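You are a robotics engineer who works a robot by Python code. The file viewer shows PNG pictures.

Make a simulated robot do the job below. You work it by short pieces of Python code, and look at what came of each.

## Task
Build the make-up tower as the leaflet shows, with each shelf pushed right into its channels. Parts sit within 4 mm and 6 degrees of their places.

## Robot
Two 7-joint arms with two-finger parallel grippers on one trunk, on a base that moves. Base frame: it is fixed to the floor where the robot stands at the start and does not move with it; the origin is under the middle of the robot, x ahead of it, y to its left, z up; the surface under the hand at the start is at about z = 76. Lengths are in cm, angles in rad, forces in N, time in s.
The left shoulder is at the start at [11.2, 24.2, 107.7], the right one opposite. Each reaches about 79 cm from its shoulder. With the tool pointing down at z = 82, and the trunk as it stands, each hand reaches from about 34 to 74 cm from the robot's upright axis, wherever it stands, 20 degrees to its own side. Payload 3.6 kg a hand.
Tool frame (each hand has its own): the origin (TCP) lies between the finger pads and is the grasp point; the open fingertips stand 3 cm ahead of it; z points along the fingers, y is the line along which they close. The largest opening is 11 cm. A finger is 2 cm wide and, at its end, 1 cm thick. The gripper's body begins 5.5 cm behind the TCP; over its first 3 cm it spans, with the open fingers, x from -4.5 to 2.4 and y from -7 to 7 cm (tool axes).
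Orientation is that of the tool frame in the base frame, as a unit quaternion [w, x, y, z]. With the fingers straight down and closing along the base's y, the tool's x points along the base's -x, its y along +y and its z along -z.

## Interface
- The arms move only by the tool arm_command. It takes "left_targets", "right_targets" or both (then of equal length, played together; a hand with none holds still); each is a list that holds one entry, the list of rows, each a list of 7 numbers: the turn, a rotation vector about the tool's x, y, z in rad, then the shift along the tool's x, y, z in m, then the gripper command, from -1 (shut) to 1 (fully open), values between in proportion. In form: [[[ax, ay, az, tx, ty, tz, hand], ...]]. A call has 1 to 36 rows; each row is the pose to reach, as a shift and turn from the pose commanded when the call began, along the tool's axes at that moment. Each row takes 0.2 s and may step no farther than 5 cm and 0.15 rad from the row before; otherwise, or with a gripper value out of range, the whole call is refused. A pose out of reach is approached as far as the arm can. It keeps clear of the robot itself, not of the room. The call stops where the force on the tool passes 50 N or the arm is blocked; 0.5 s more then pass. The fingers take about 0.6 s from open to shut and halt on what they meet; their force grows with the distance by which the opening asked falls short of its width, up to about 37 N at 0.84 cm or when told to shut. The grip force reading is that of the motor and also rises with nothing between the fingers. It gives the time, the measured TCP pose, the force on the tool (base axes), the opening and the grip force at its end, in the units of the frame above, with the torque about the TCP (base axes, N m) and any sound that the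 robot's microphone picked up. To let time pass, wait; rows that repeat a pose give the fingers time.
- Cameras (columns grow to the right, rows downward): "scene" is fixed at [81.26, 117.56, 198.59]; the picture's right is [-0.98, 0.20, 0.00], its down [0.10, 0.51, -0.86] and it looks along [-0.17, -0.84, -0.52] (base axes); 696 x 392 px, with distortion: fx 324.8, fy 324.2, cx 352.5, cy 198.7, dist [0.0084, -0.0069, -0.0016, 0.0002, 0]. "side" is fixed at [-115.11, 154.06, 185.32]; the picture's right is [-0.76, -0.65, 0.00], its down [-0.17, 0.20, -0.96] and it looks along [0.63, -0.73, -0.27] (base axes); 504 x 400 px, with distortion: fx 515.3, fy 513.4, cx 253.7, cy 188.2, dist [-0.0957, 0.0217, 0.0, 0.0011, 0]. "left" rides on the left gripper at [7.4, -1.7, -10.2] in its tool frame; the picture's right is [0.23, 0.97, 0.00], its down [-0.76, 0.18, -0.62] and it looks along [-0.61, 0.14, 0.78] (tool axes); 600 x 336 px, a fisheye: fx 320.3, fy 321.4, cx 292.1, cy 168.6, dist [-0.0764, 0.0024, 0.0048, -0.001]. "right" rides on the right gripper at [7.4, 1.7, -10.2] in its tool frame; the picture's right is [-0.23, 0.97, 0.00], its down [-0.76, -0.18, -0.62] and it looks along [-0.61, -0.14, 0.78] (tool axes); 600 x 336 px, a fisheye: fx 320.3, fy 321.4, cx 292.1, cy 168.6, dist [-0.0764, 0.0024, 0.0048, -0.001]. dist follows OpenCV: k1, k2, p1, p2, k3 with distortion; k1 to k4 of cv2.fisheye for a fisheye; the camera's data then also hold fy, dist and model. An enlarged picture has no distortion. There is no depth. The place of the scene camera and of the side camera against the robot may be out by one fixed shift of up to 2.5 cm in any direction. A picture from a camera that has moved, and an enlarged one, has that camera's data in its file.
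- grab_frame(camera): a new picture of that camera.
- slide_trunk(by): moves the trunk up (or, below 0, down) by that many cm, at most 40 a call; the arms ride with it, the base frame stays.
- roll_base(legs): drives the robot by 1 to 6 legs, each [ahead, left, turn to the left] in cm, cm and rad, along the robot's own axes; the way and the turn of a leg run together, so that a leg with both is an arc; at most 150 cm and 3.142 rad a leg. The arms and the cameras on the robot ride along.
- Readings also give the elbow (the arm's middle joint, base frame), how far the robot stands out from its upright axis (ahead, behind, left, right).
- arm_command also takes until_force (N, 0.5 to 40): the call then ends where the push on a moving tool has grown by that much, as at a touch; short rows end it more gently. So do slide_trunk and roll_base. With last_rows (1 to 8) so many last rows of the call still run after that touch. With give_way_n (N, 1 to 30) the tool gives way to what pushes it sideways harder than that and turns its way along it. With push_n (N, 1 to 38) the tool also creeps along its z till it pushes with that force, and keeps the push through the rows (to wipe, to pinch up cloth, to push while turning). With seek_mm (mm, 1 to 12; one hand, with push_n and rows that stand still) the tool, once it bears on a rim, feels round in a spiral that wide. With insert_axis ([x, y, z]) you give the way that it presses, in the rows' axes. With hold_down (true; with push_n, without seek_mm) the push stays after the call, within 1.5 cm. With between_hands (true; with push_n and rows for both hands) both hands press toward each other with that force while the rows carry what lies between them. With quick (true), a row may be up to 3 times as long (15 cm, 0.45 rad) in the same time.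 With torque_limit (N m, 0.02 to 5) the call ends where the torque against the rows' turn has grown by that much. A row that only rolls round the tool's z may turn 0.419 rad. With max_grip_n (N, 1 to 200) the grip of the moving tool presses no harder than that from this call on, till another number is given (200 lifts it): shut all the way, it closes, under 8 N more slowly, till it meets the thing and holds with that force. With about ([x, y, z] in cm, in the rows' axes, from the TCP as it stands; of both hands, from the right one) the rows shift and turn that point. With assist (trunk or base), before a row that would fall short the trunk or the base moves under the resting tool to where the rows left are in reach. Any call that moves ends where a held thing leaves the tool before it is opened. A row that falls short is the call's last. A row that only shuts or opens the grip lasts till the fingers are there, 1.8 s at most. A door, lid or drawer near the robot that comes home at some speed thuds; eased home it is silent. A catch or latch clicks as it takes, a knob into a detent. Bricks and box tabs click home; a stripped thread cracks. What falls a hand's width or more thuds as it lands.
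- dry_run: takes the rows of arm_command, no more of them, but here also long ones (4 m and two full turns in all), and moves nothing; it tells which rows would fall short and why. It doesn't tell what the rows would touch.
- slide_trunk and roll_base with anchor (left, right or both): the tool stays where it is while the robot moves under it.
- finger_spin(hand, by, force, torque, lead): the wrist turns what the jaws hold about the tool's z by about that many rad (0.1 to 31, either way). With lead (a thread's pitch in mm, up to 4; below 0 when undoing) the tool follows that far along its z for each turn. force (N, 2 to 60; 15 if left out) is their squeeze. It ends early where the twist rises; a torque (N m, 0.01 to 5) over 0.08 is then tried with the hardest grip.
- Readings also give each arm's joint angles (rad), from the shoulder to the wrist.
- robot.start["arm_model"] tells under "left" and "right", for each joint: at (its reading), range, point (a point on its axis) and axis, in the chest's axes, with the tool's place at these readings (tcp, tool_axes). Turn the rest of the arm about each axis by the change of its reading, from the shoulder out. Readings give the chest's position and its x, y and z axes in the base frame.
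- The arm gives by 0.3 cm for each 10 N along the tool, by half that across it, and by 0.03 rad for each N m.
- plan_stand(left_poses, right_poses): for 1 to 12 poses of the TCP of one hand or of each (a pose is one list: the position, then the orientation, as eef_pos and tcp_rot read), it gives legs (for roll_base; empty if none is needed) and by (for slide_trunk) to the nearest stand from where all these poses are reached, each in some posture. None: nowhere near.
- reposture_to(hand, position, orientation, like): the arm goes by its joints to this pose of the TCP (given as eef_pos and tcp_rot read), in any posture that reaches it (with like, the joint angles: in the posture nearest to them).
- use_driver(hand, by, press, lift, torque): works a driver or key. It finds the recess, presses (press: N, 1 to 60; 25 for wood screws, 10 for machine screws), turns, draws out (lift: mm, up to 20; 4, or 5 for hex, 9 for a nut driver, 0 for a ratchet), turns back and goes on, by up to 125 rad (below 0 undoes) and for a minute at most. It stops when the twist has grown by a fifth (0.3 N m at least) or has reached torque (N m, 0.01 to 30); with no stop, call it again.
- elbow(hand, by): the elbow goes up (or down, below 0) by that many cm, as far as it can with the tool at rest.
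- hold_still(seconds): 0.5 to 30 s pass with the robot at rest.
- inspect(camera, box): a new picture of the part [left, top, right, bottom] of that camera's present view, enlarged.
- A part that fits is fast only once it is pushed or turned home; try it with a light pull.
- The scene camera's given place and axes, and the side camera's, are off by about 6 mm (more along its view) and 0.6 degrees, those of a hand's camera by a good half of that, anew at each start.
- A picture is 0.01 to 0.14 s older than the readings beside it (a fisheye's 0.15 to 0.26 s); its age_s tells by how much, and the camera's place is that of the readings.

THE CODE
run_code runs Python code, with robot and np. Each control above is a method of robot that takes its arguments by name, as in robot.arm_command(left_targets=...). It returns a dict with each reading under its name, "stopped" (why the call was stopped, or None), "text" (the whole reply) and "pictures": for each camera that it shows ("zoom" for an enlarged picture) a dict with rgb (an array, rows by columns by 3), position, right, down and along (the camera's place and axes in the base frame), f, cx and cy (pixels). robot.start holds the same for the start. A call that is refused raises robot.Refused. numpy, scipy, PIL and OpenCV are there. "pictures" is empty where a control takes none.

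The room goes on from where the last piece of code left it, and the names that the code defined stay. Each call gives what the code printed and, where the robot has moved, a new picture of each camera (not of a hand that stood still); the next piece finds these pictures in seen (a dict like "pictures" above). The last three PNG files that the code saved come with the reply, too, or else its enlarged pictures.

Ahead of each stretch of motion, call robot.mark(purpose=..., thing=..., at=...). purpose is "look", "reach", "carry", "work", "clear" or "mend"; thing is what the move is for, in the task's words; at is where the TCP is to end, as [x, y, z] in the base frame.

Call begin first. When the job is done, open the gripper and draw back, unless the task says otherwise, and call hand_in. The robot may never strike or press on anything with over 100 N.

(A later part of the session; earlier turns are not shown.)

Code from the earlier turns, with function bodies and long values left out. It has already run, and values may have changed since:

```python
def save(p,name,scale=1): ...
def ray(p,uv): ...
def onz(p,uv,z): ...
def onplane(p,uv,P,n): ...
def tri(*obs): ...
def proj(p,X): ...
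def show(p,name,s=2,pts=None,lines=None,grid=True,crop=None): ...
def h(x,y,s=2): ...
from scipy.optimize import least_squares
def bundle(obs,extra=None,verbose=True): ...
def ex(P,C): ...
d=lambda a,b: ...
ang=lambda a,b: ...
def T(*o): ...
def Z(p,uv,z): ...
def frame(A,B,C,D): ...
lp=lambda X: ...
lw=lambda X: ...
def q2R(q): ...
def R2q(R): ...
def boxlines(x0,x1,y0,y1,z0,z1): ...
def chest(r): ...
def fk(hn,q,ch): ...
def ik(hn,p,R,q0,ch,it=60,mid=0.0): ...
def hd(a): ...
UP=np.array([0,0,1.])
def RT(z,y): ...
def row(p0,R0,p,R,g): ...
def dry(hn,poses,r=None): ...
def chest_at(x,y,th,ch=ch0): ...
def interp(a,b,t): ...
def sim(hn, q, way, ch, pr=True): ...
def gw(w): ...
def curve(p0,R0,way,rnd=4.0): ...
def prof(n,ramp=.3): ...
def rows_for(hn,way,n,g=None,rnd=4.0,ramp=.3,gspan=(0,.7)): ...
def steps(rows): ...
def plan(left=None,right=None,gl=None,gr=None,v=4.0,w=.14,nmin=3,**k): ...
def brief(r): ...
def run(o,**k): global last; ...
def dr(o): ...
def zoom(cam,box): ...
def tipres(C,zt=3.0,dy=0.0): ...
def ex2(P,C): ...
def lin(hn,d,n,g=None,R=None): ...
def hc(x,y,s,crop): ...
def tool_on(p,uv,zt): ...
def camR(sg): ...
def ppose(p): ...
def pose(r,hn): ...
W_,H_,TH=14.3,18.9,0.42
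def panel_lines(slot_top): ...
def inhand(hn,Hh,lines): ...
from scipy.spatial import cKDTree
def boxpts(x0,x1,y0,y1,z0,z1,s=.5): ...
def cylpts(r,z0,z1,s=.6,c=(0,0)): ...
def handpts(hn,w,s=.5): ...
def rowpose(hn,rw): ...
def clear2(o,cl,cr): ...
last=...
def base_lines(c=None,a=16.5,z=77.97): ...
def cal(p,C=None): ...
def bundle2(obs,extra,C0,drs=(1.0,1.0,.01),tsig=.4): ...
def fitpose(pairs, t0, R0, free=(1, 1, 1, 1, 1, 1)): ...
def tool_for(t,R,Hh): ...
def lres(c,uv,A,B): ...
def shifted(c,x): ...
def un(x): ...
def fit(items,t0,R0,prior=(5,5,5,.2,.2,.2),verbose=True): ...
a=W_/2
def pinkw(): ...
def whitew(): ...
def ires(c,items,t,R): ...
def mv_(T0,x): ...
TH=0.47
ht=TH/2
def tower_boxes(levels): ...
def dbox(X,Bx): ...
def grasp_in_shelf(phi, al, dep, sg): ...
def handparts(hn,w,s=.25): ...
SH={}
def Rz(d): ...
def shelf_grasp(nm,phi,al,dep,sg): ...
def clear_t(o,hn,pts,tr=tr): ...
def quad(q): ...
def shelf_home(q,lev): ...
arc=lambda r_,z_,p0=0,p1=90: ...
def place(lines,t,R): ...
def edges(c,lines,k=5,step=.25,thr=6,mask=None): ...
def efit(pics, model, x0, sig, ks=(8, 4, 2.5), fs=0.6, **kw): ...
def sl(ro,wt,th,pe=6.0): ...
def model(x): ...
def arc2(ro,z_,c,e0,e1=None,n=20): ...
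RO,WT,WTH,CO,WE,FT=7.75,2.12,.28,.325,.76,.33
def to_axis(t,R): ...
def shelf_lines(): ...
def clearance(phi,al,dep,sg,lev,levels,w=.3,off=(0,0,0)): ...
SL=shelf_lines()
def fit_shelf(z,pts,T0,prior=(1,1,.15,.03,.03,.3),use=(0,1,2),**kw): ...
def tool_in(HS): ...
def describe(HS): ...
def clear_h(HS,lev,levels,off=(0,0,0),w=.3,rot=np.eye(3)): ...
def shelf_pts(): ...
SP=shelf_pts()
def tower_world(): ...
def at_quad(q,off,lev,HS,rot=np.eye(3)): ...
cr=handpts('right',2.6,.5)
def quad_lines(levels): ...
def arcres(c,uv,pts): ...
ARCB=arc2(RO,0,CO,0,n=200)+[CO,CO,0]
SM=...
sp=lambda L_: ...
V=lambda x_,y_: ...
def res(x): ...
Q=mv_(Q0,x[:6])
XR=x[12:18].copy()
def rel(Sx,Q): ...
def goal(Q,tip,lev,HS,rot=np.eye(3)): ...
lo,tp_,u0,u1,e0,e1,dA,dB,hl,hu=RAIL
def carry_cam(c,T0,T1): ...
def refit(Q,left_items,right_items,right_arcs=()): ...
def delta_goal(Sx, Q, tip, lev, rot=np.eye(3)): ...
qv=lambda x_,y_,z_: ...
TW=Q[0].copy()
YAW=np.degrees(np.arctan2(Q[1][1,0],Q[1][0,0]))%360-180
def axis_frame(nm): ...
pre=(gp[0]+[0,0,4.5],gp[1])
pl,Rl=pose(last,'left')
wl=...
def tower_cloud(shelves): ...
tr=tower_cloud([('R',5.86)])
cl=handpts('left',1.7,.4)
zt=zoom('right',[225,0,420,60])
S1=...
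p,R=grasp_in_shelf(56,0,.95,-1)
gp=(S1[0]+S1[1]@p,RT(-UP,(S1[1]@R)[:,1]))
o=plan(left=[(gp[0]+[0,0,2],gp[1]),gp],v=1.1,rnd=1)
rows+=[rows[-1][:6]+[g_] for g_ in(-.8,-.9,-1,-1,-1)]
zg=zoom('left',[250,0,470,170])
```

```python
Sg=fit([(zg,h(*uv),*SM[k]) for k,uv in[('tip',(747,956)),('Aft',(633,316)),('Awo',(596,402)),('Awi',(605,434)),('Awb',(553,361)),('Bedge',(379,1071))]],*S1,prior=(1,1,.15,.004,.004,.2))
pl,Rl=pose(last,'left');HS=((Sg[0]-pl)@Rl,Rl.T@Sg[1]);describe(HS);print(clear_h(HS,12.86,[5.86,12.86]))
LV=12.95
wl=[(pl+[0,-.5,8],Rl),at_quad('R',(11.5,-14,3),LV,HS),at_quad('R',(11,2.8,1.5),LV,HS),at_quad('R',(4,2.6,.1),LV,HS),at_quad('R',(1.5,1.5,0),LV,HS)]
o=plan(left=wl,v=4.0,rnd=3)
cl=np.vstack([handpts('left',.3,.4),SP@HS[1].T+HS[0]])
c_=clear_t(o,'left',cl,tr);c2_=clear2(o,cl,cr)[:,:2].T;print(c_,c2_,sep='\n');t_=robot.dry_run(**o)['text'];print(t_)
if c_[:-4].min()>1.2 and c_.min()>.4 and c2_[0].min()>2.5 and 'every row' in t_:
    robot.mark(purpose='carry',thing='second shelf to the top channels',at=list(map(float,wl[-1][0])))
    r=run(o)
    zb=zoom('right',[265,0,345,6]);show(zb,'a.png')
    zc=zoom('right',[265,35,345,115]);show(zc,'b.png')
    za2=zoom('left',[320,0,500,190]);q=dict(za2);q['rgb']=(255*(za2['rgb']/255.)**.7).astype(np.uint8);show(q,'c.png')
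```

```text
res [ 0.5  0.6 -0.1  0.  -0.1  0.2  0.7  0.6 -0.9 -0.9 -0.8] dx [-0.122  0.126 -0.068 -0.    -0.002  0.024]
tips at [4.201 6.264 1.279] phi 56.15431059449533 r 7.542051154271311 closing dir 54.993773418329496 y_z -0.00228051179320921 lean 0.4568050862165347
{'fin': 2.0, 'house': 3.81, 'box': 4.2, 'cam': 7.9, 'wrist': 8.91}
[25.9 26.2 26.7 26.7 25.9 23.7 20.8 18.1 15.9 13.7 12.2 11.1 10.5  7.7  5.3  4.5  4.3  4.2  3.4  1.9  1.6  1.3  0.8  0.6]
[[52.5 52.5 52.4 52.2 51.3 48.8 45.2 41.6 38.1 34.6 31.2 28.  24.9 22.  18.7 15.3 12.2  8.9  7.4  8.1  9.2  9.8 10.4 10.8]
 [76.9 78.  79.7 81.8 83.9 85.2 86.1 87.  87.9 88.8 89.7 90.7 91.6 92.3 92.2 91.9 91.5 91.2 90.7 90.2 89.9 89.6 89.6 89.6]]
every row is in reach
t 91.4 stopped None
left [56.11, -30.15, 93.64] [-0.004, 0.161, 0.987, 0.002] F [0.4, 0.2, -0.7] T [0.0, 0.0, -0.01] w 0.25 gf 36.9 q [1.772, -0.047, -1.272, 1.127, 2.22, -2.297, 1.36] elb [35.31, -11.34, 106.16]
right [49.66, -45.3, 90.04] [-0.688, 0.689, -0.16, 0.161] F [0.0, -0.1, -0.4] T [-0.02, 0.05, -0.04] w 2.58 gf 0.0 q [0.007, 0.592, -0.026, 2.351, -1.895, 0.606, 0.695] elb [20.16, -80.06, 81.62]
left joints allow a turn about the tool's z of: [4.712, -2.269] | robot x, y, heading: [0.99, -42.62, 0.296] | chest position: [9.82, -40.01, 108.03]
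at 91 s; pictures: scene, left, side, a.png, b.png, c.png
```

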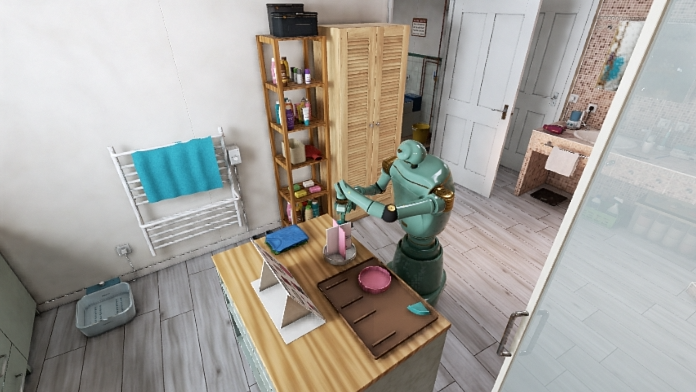

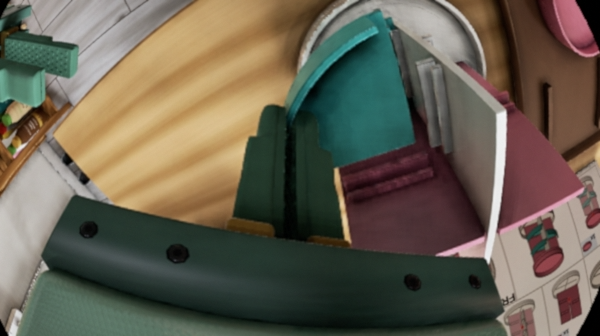

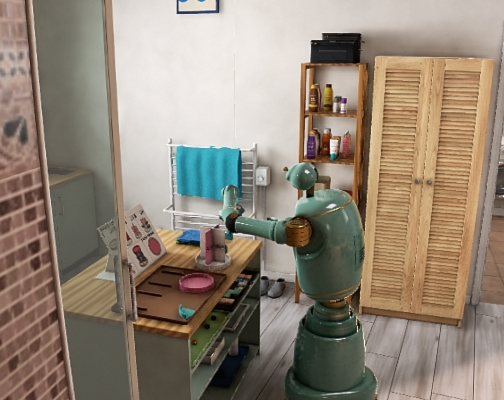

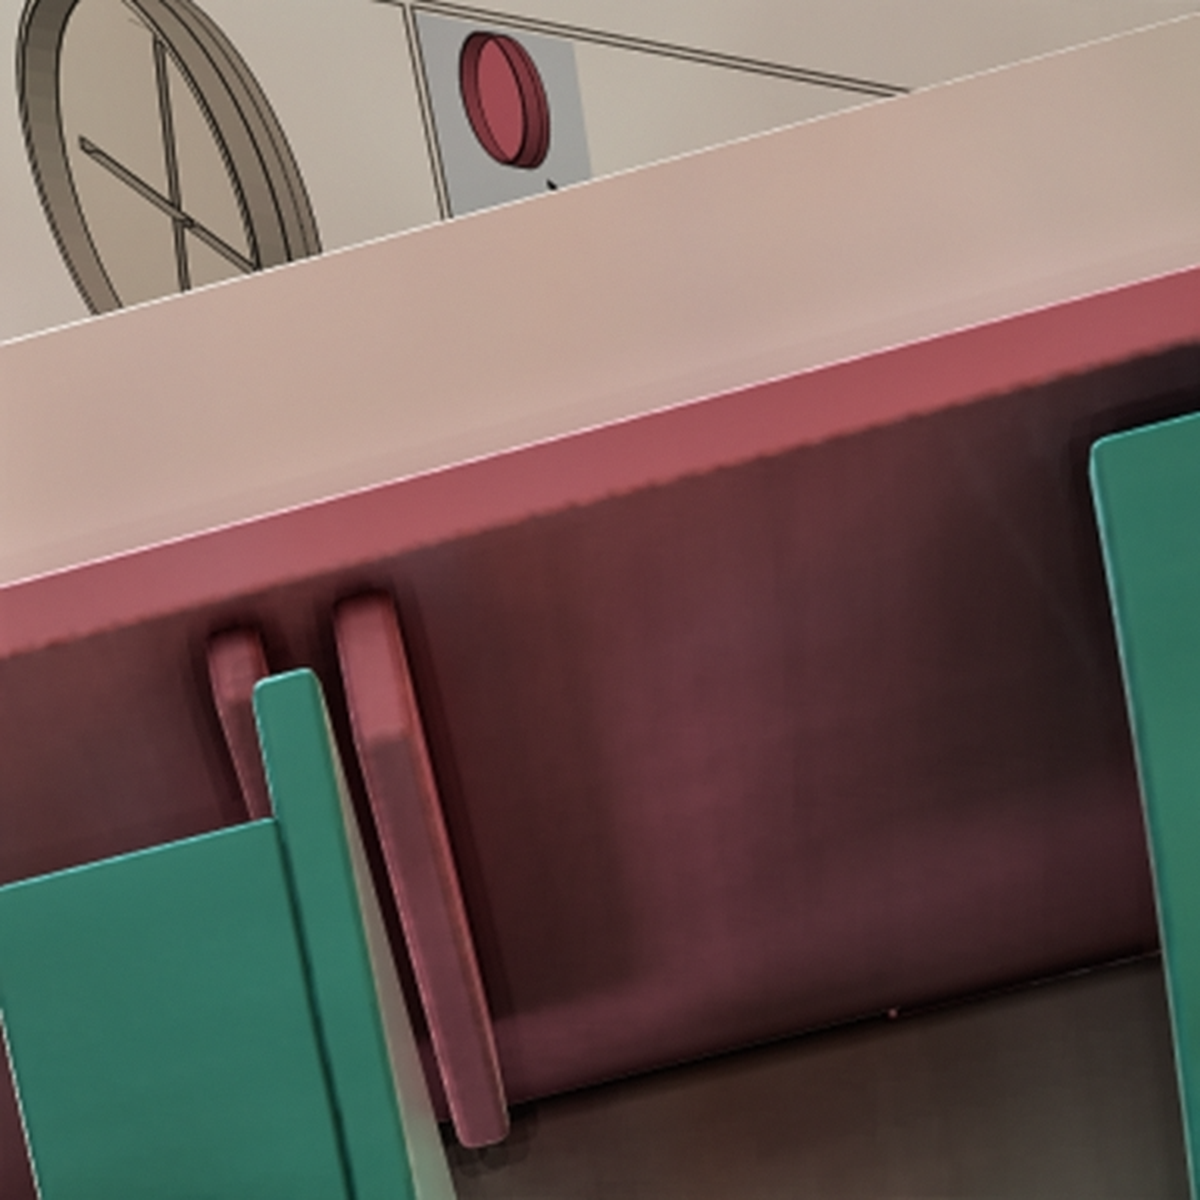

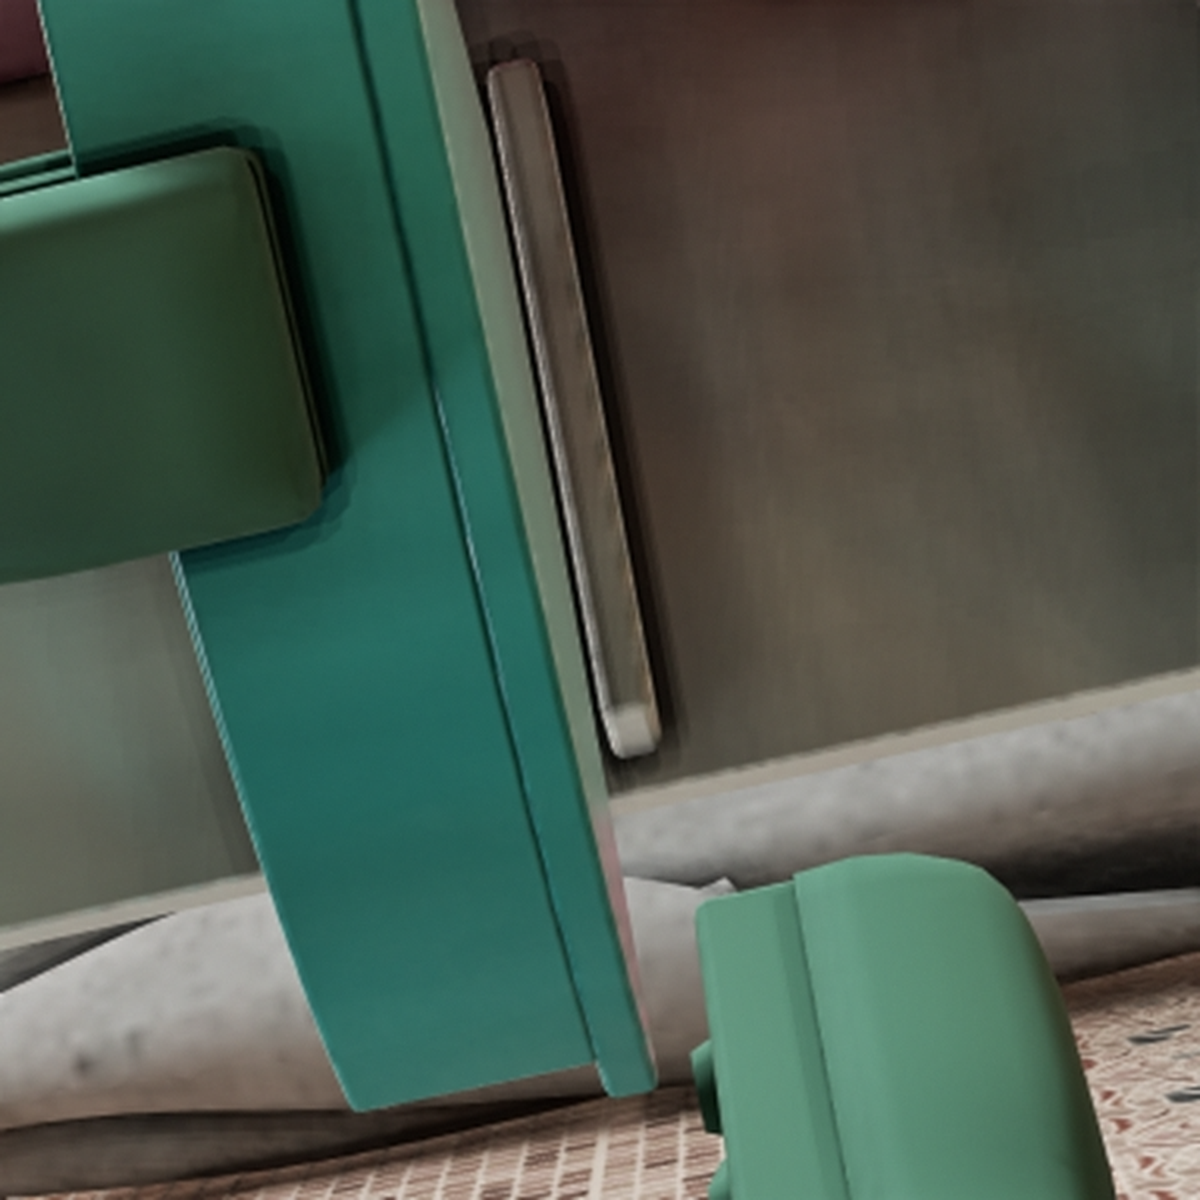

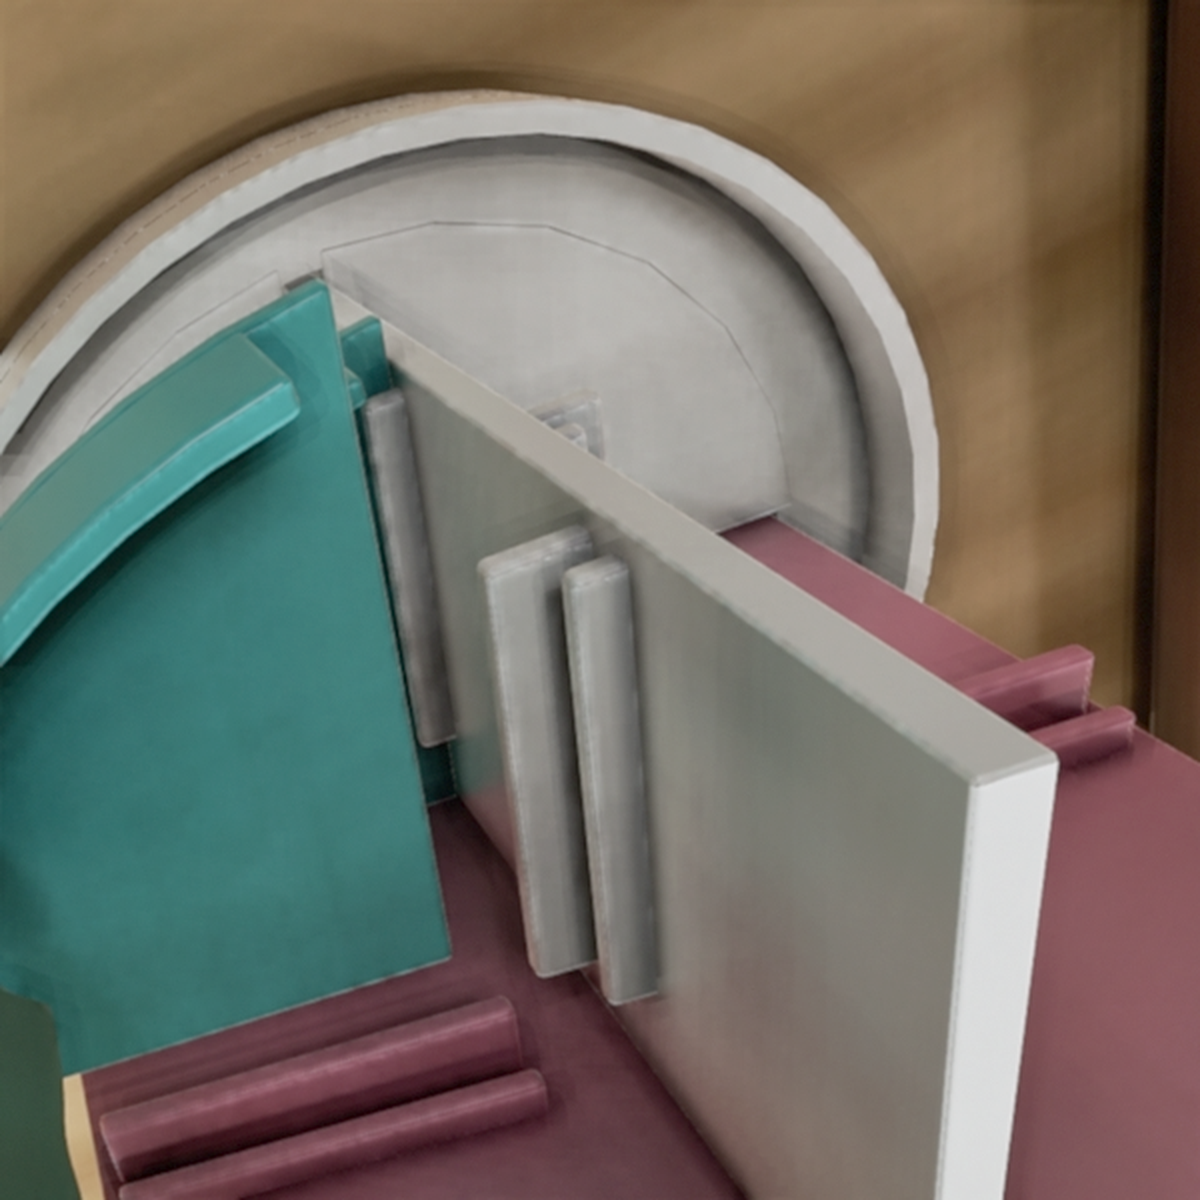

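```python
pl,Rl=pose(last,'left');S0=(pl+Rl@HS[0],Rl@HS[1]);Q0=Q;cA2,cB,cC=[cal(z) for z in(za2,zb,zc)]
def res(x):
    Q=mv_(Q0,x[:6]);Sx=mv_(S0,x[6:12]);b,c=shifted(cB,XR+x[12:18]),shifted(cC,XR+x[12:18]);A=ht+x[18];Bf=ht+x[19];L_,T_,U0,U1=lo+7,tp_+7,u0+7,u1+7;Hh=H_+x[20]
    r=ires(cA2,[((974,783),[a,A,Hh]),((1059,762),[a,A-TH,Hh]),((398,370),*V(a,A)),((938,1200),[0,A,Hh],[a,A,Hh]),((487,580),[e1,A+hl,T_]),((536,979),[e0,A+hl,T_]),((575,587),[e1,A+hu,U1]),((629,568),[e1,A,U1]),((612,1006),[e0,A+hu,U1]),
      ((103,1115),[Bf+hl,2,L_],[Bf+hl,6,L_]),((500,995),[Bf+hl,2,L_],[Bf+hl,6,L_]),((80,1075),*V(Bf,a)),((780,517),*V(Bf,-a)),((1200,764),*V(Bf,-a))],*Q)
    r+=ires(b,[((0,585),*V(Bf-TH,a)),((1200,263),*V(Bf-TH,a)),((0,657),*V(Bf,a)),((1200,337),*V(Bf,a)),((332,603),[Bf,e1,T_]),((392,590),[Bf,e1,L_]),((361,745),[Bf+hl,e1,T_]),((416,735),[Bf+hl,e1,L_]),((461,1148),[Bf+hl,e0,T_]),((205,636),[Bf,e1,U1]),((258,625),[Bf,e1,U0]),((0,342),*V(-a,A)),((1200,12),*V(-a,A))],*Q)
    r+=ires(c,[((605,712),[e1,A+hl,T_]),((617,760),[e1,A,T_]),((662,750),[e1,A,L_]),((500,150),[e0,A+hl,T_],[e1,A+hl,T_]),((1200,665),*V(a,A)),((0,925),*V(a,A)),((1200,692),*V(a,A-TH)),((0,952),*V(a,A-TH))],*Q)
    r+=ires(cA2,sp([('Aft',(327,283)),('Awo',(292,382)),('Awi',(301,412)),('tip',(452,957)),('Bedge',(62,1076))]),*Sx)
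    r+=ires(b,sp([('Bfb',(315,666)),('Bft',(252,681)),('Bwb',(277,818))]),*Sx)+ires(c,sp([('Aft',(608,1099)),('Afb',(658,1090)),('Awo',(353,1114))])+[((608,795),[CO,CO,0],[7,CO,0]),((530,380),[CO,CO,0],[7,CO,0])],*Sx)
    for cc_,uv,ar in((b,(413,1200),ARCB),(c,(416,0),ARCB),(c,(515,500),ARCB)): r+=arcres(cc_,uv,ar@Sx[1].T+Sx[0])
    return np.array(r+list(x[:3]/.3)+list(x[3:6]/.01)+list(x[6:9]/.15)+list(x[9:12]/.006)+list(x[12:15]/.3)+list(x[15:18]/.005)+[x[18]/.03,x[19]/.03,x[20]/.1])
s=least_squares(res,np.zeros(21),loss='soft_l1');print(s.fun.round(1));x=s.x;print(x[:6],x[6:12],x[12:18],x[18:],sep='\n')
Q=mv_(Q0,x[:6]);Sx=mv_(S0,x[6:12]);XR=XR+x[12:18];A=ht+x[18];Bf=ht+x[19];rel(Sx,Q);print(A,Bf)
HS=((Sx[0]-pl)@Rl,Rl.T@Sx[1])
```

```text
[ 0.2  2.1 -0.2 -0.4  0.8  0.4  0.5 -2.3  2.6  0.1 -0.6 -0.5 -0.8 -0.6  0.9  0.9 -0.6 -0.1  0.3 -0.6 -0.2  0.3  1.  -0.1  0.9  0.8 -0.  -1.1 -0.9
 -0.9 -0.6 -0.2 -2.9  1.   0.7 -0.2  0.5 -1.3 -0.7 -0.  -0.1 -0.3  1.2 -0.3 -2.2  0.5 -2.3  0.8  2.2  3.5 -1.1 -0.2  0.4  1.7 -0.8 -1.9  0.4  0.3
 -0.6  0.2  1.3 -1.2  0.7  2.5  0.4  1.9 -2.7  1.9  0.1 -1.   0.1  1.9 -0.1 -2.2 -0.   0.1 -1.6 -0.   1.   1.4 -0.2  0.2 -0.1 -0.2 -0.3 -0.1  0.1
 -1.4  0.6  0.7  0.2 -0.1  0.2 -0.8 -0.2 -0.4  1.5  1.1 -0.2]
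[ 0.305  0.432 -0.055  0.002 -0.001 -0.002]
[-0.049 -0.018  0.01  -0.008  0.004  0.004]
[ 0.057 -0.037  0.052 -0.004 -0.001 -0.002]
[ 0.044  0.032 -0.015]
tip [ 2.636  2.305 12.914]
Afb [10.054  2.339 12.941]
Bfb [ 2.602  9.723 12.917]
rot [ 0.    -0.004  0.005]
0.27946637202259544 0.26744736147854664
at 91 s; pictures: none, as the robot has not moved
```

```python
g1=delta_goal(Sx,Q,(1.9,1.8),13.02);g2=delta_goal(Sx,Q,(1.02,1.02),13.0)
robot.mark(purpose='work',thing='slide the second shelf into its channels',at=list(map(float,g2[0])))
rows=[row(pl,Rl,*interp((pl,Rl),g1,t),-1) for t in(.4,1)]+[row(pl,Rl,*interp(g1,g2,t),-1) for t in(.35,.65,.87,1)]
r=run({'left_targets':[rows]},until_force=3)
zb=zoom('right',[265,0,345,6]);show(zb,'a.png')
zc=zoom('right',[265,35,345,115]);show(zc,'b.png')
za2=zoom('left',[320,0,500,190]);q=dict(za2);q['rgb']=(255*(za2['rgb']/255.)**.7).astype(np.uint8);show(q,'c.png')
```

```text
t 93.0 stopped None
left [57.27, -28.27, 93.88] [0.0, 0.167, 0.986, 0.001] F [-0.7, -0.5, 0.0] T [0.0, -0.02, 0.07] w 0.25 gf 37.2 q [1.77, -0.031, -1.25, 1.086, 2.197, -2.302, 1.29] elb [35.08, -10.59, 106.14]
right [49.66, -45.3, 90.04] [-0.688, 0.689, -0.16, 0.161] F [-0.1, -0.2, -0.2] T [0.02, -0.01, 0.03] w 2.58 gf 0.0 q [0.007, 0.592, -0.026, 2.351, -1.895, 0.606, 0.695] elb [20.16, -80.06, 81.62]
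left joints allow a turn about the tool's z of: [4.538, -2.269] | robot x, y, heading: [0.99, -42.62, 0.296] | chest position: [9.82, -40.0, 108.03]
at 93 s; pictures: scene, left, side, a.png, b.png, c.png
```

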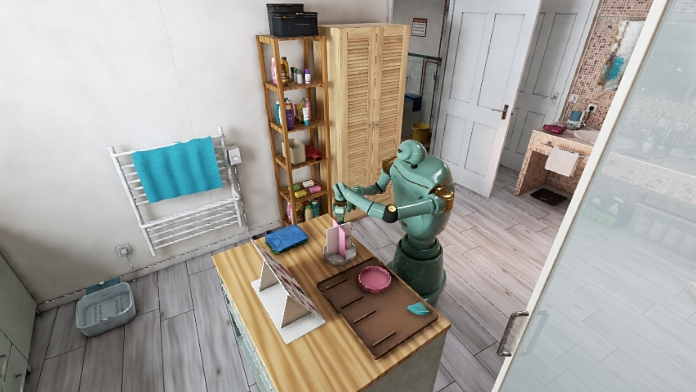

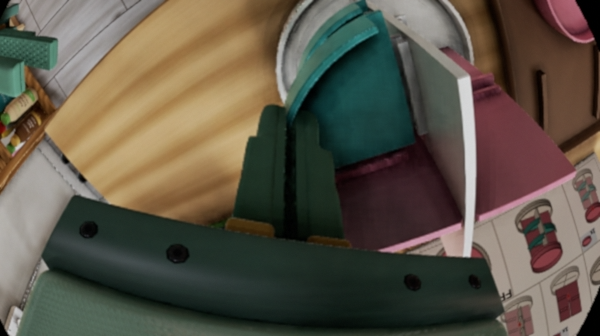

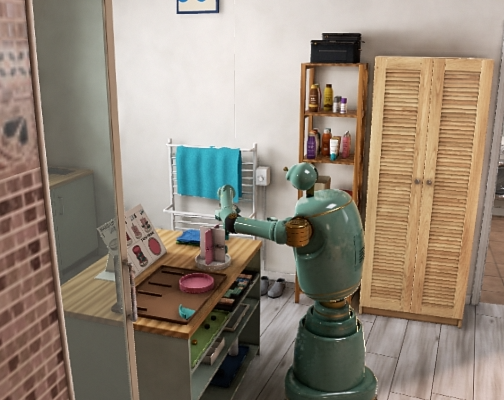

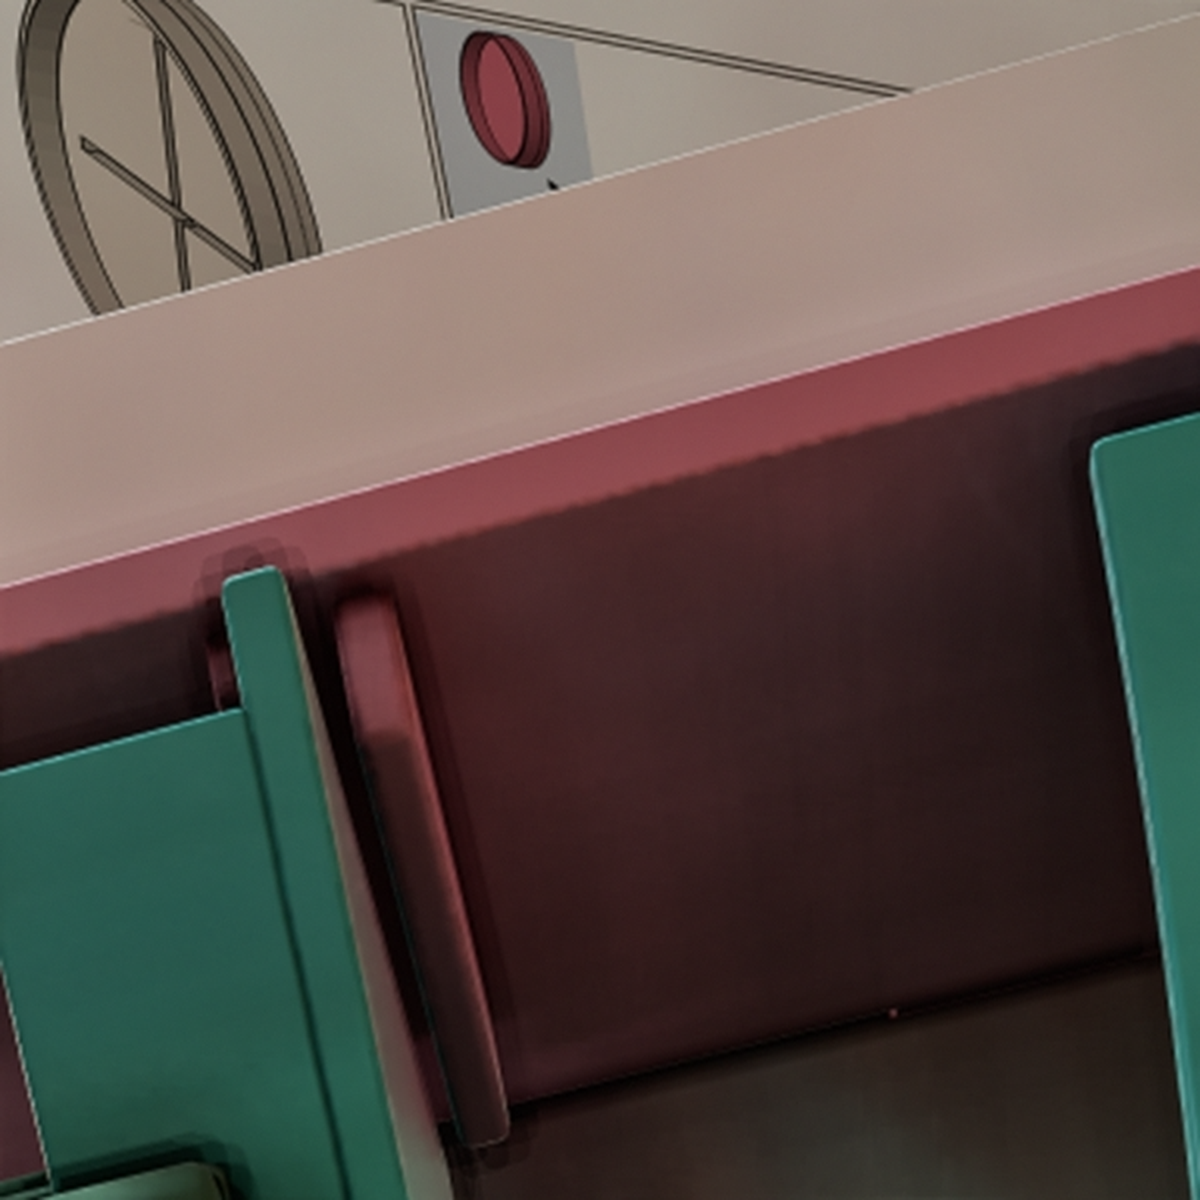

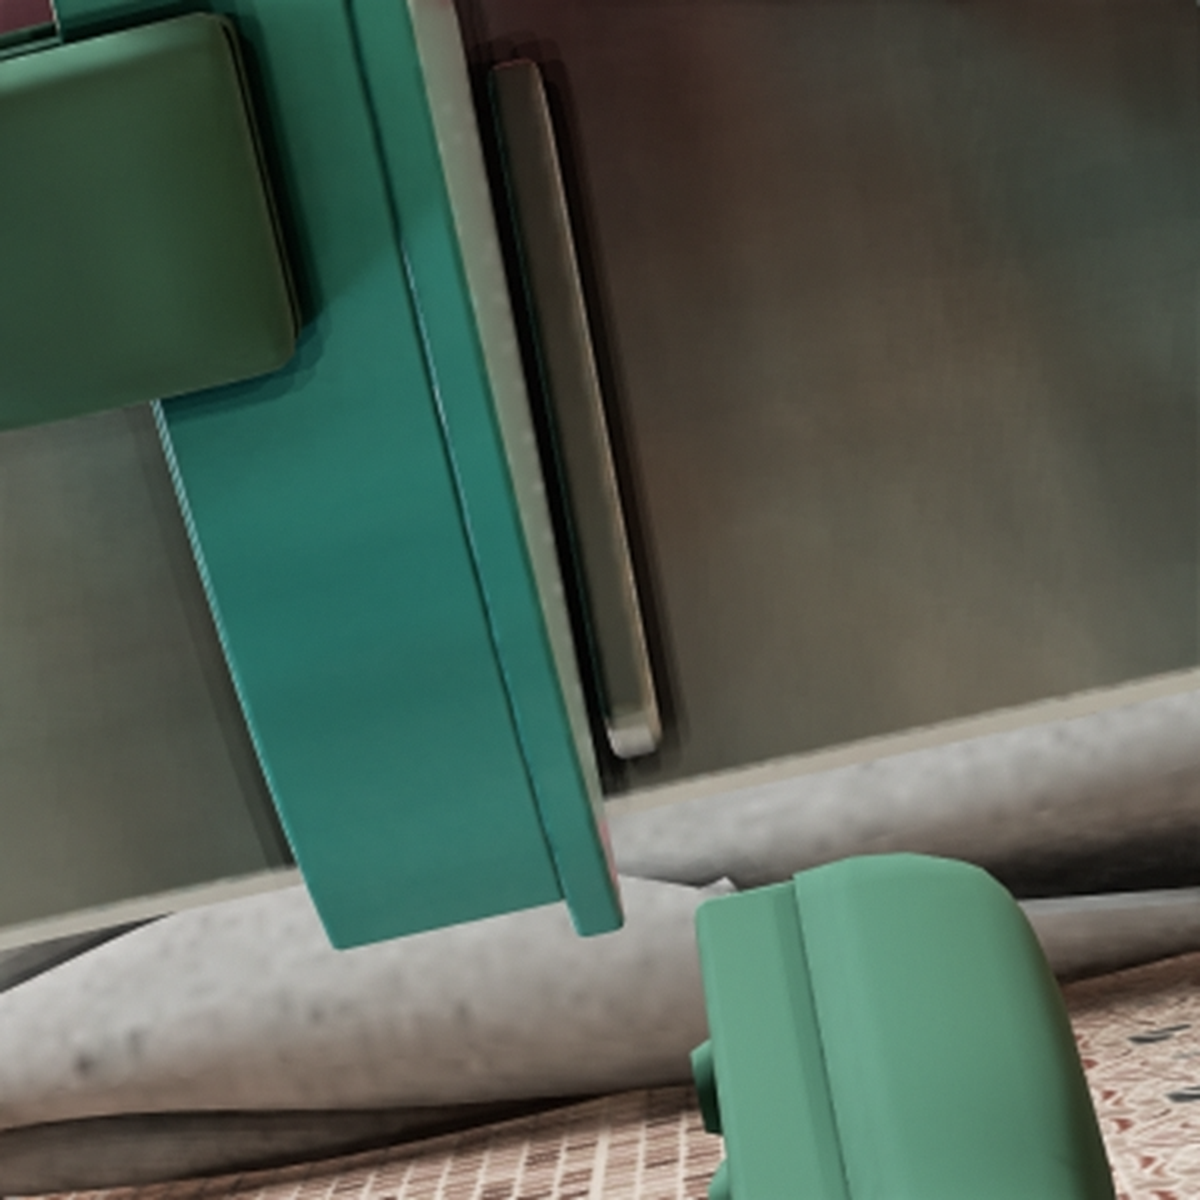

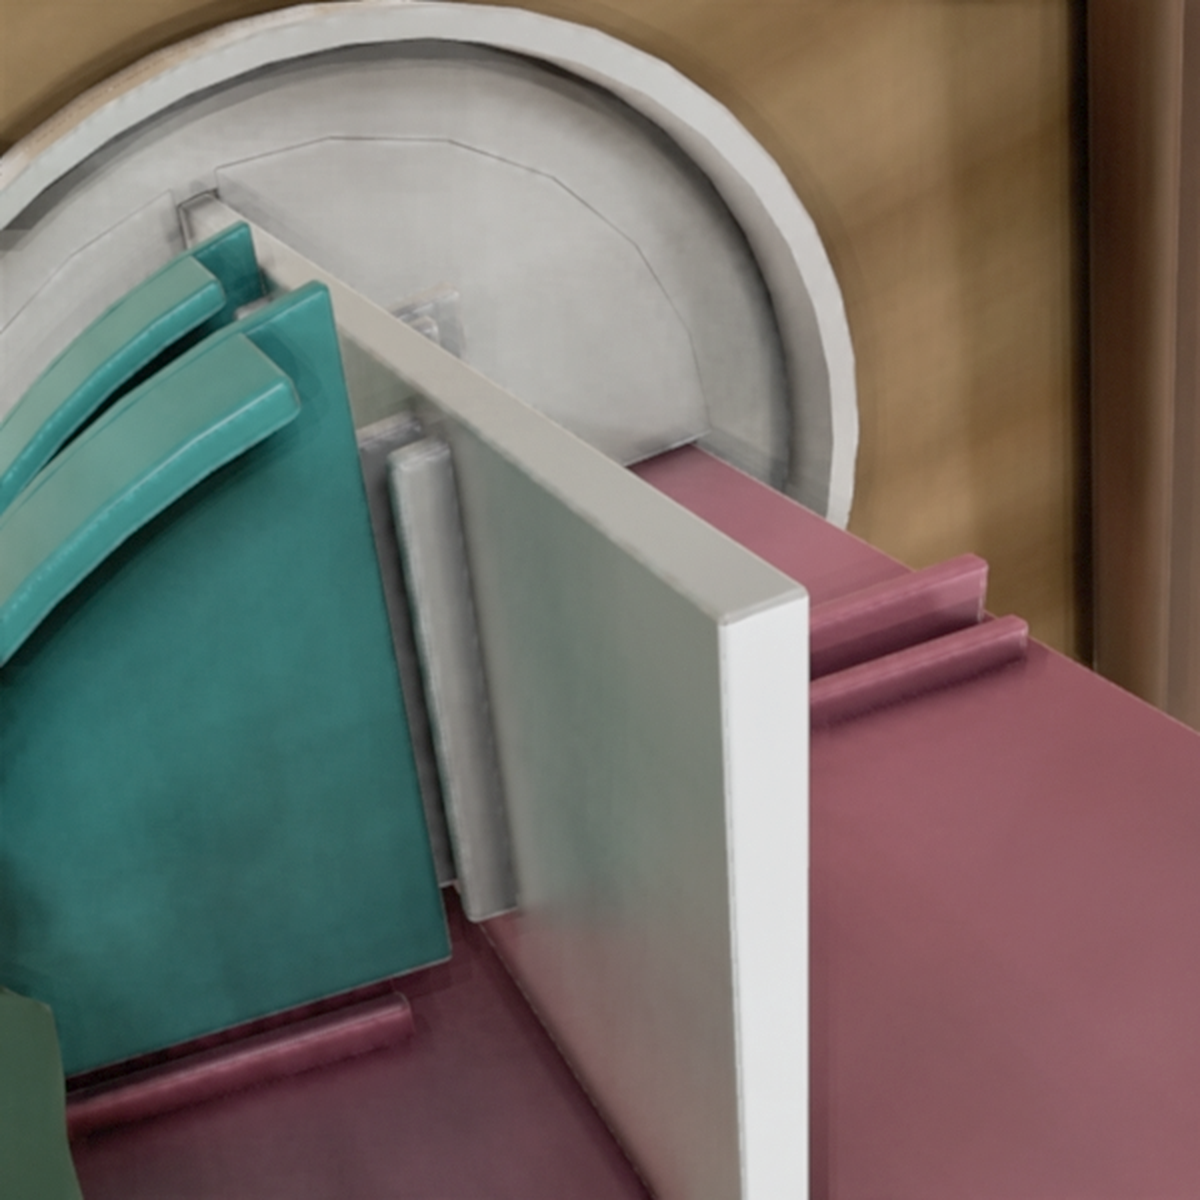

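```python
import inspect as _i
print(SM)
print(Q, A,Bf,lo,tp_,u0,u1,e0,e1,hl,hu, a,H_,TH,ht)
show(zb,'zb.png');show(zc,'zc.png');show(za2,'za2.png')
```

```text
{'tip': [array([0.325, 0.325, 0.33 ])], 'Aft': [array([7.743, 0.325, 0.33 ])], 'Afb': [array([7.743, 0.325, 0.   ])], 'Awo': [array([7.674, 1.085, 2.12 ])], 'Awb': [array([7.674, 1.085, 0.33 ])], 'Awi': [array([7.395, 1.055, 2.12 ])], 'Bedge': [array([0.325, 0.325, 0.33 ]), array([0.325, 7.743, 0.33 ])], 'Aedge': [array([0.325, 0.325, 0.33 ]), array([7.743, 0.325, 0.33 ])], 'Bft': [array([0.325, 7.743, 0.33 ])], 'Bfb': [array([0.325, 7.743, 0.   ])], 'Bwo': [array([1.085, 7.674, 2.12 ])], 'Bwi': [array([1.055, 7.395, 2.12 ])], 'Bwb': [array([1.085, 7.674, 0.33 ])]}
(array([ 60.117, -20.544,  76.548]), array([[-0.96 ,  0.28 , -0.001],
       [-0.28 , -0.96 ,  0.003],
       [-0.001,  0.003,  1.   ]])) 0.27946637202259544 0.26744736147854664 5.485969322479491 5.859908986020636 6.382545860138766 6.723598305778078 1.6031578241705853 6.821748754822611 0.9714989508773825 0.4773935407014965 7.15 18.9 0.47 0.235
at 93 s; pictures: zb.png, zc.png, za2.png
```

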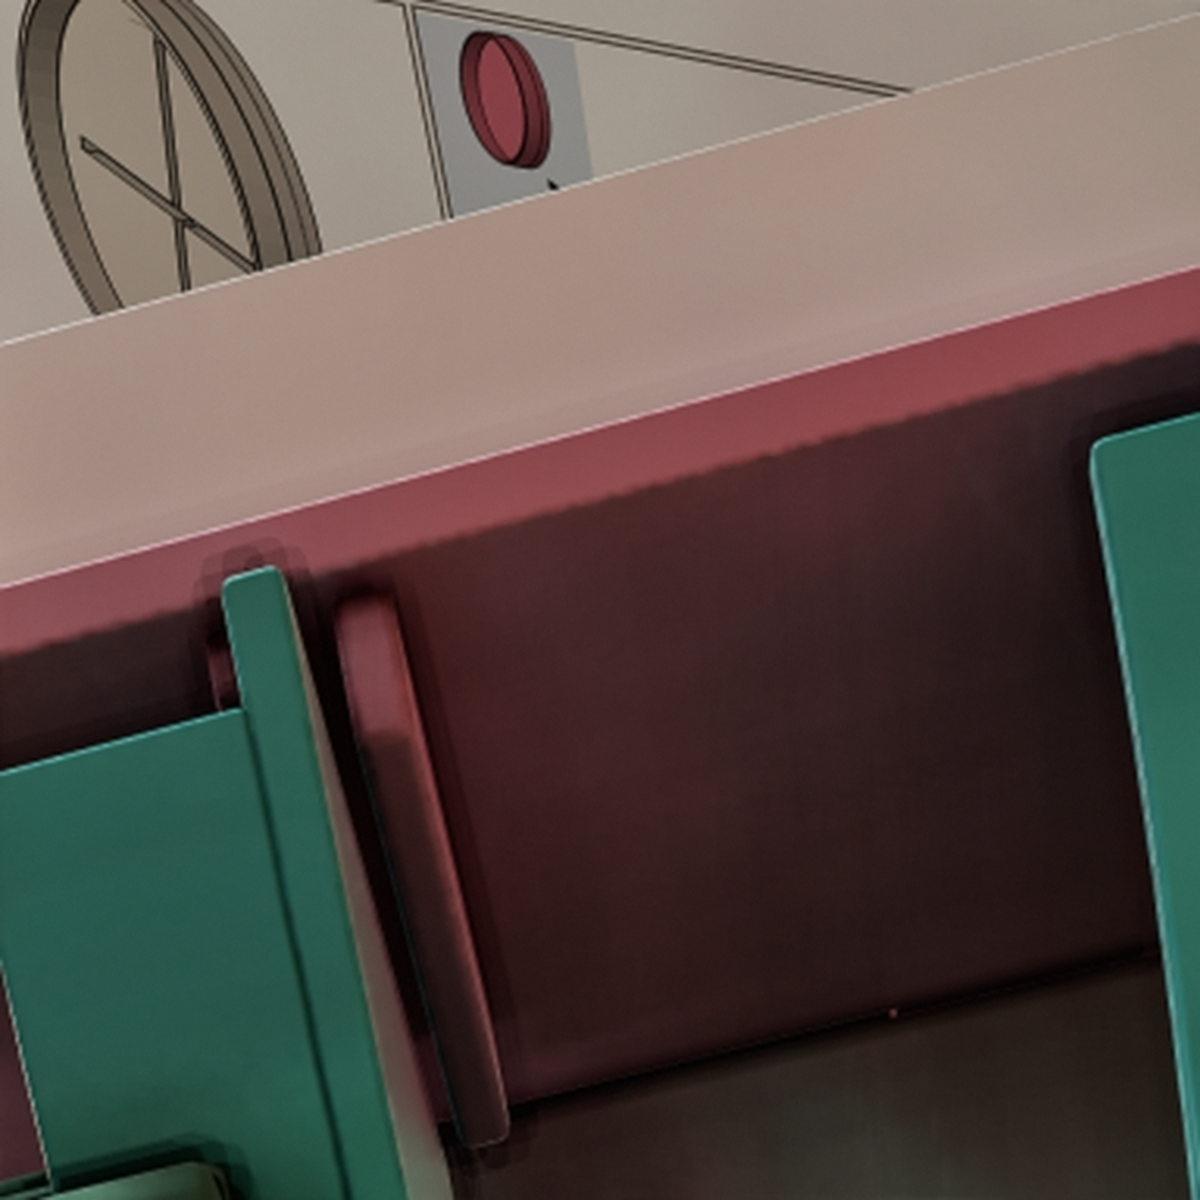

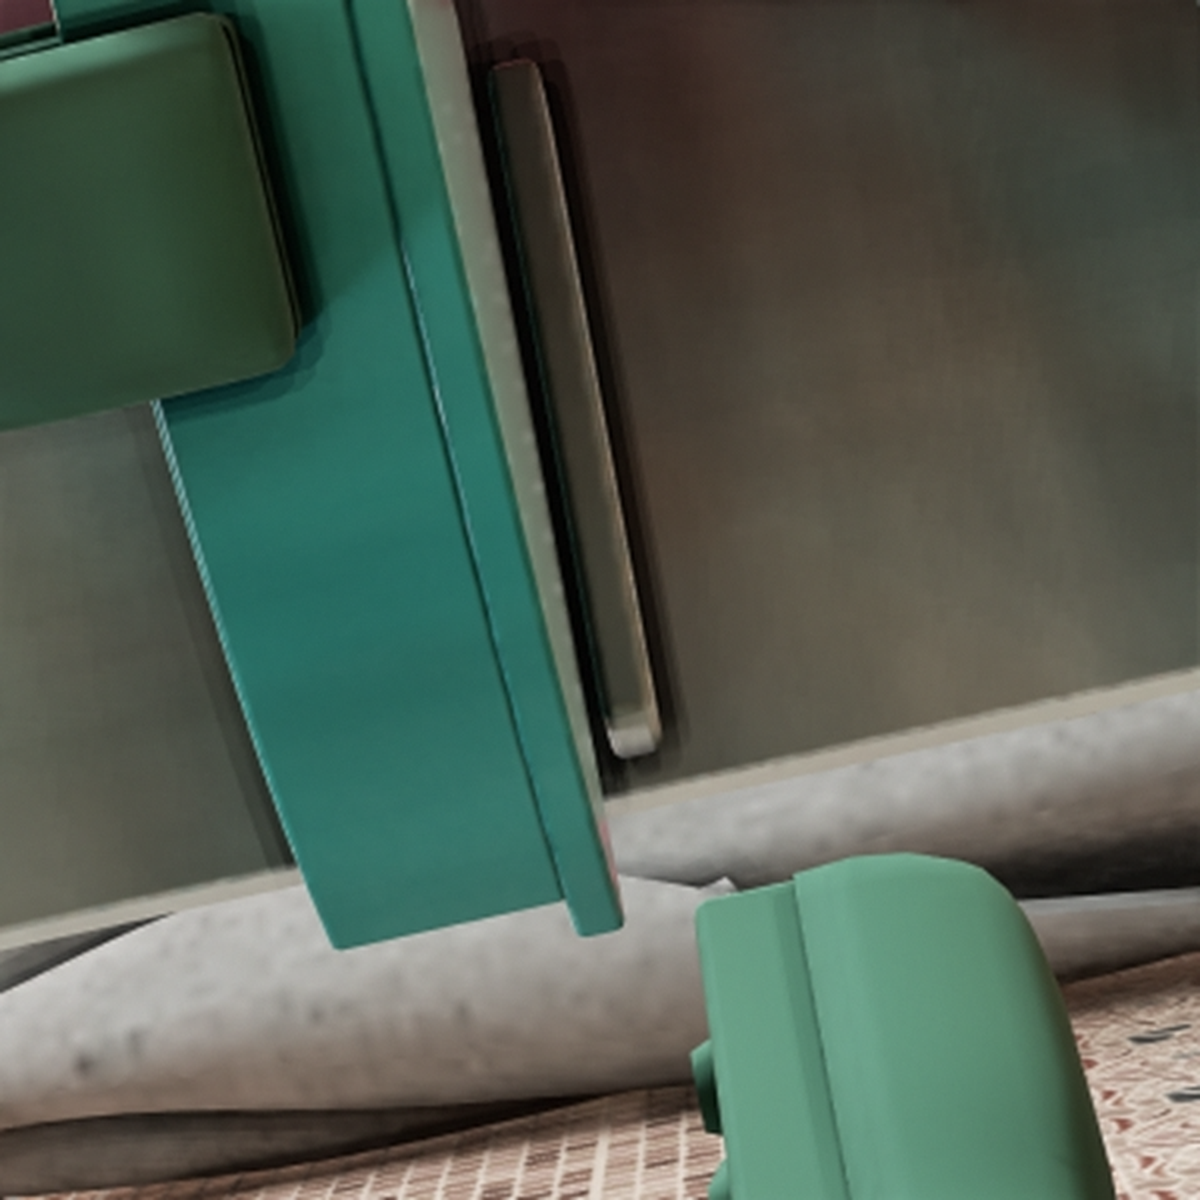

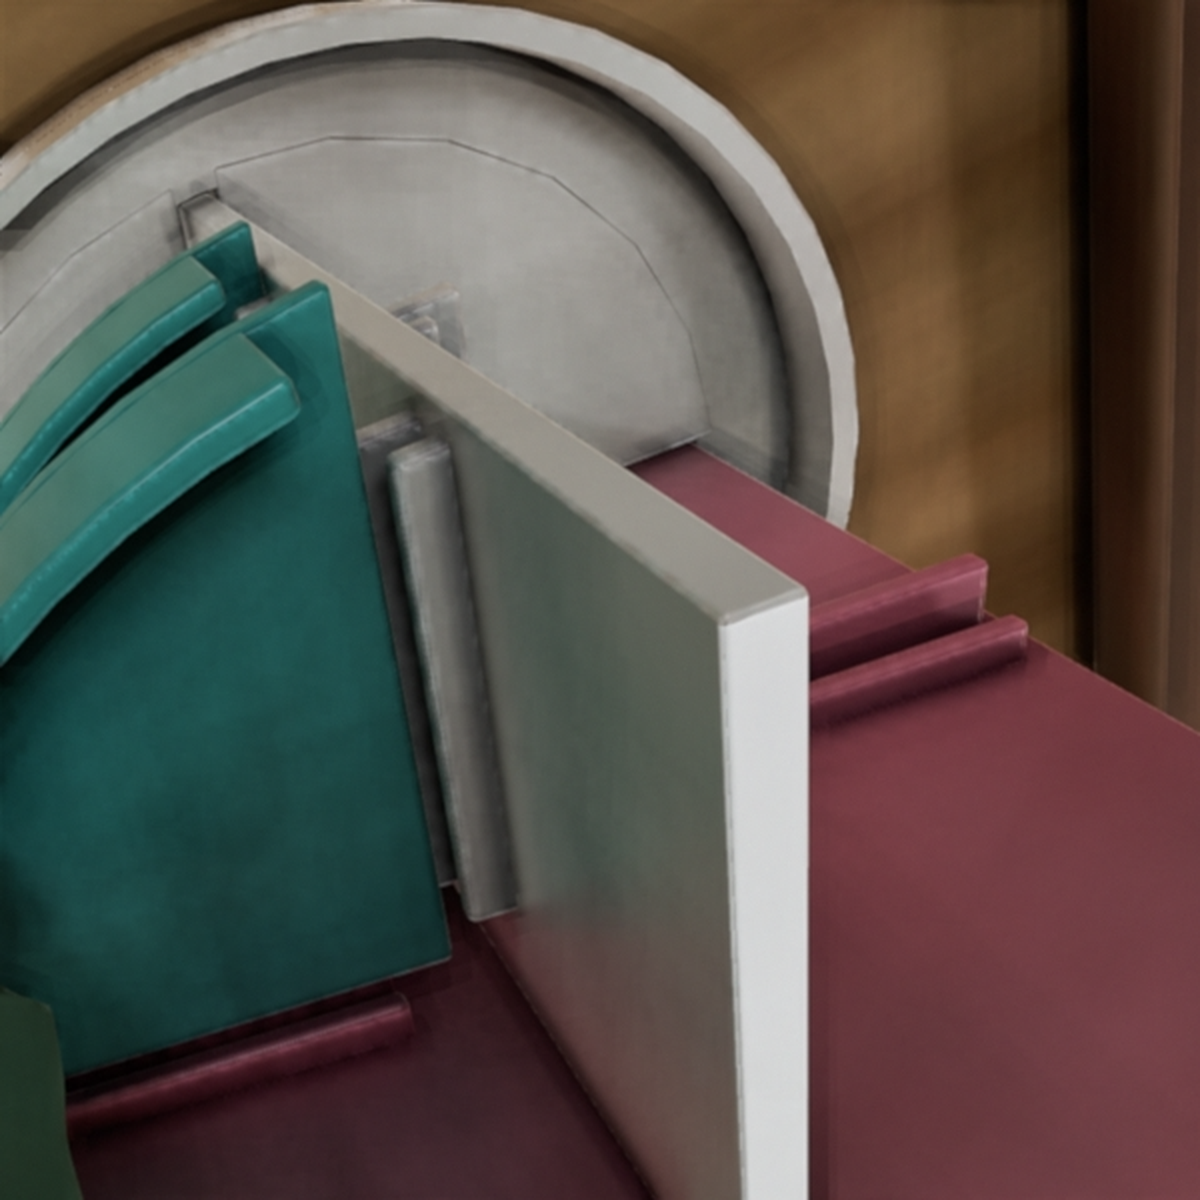

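```python
LI=[(za2,[((722,622),[a,A,H_]),((809,593),[a,A-TH,H_]),((401,471),[e1,A+hu,u1+7]),((452,452),[e1,A,u1+7]),((471,923),[e0,A+hu,u1+7])])]
RI=[(zb,[((222,578),*SM['Bft']),((276,564),*SM['Bfb']),((244,708),*SM['Bwb'])]),(zc,[((580,937),*SM['Aft']),((625,928),*SM['Afb']),((335,950),*SM['Awo'])])]
RA=[(zb,(405,1200),ARCB),(zc,(408,0),ARCB)]
Sx,S0=refit(Q,LI,RI,RA)
rel(S0,Q)
# check right-cam overlay of the tower rails
Lq=place(quad_lines([0,7]),*Q)
show(shifted(cal(zb),XR),'zb.png',lines=Lq);show(shifted(cal(zc),XR),'zc.png',lines=Lq)
```

```text
[ 0.2  1.8  0.1  0.9 -3.1 -1.7 -1.5 -3.   2.2  0.7  1.  -0.3  0.2 -0.5  1.6 -3.3 -0.3  0.4 -1.7  0.3  0.4  0.9 -1.2 -3.2  0.  -0.1 -0.1 -0.5 -0.5
 -1.1] [ 0.001 -0.016 -0.025 -0.002 -0.001 -0.003]
tip [ 0.979  1.009 13.042]
Afb [ 8.397  0.957 13.034]
Bfb [ 1.03   8.427 13.087]
rot [ 0.006  0.001 -0.007]
tip [ 0.974  0.994 13.067]
Afb [ 8.392  0.966 13.066]
Bfb [ 1.002  8.412 13.098]
rot [ 0.004  0.    -0.004]
at 93 s; pictures: zb.png, zc.png
```

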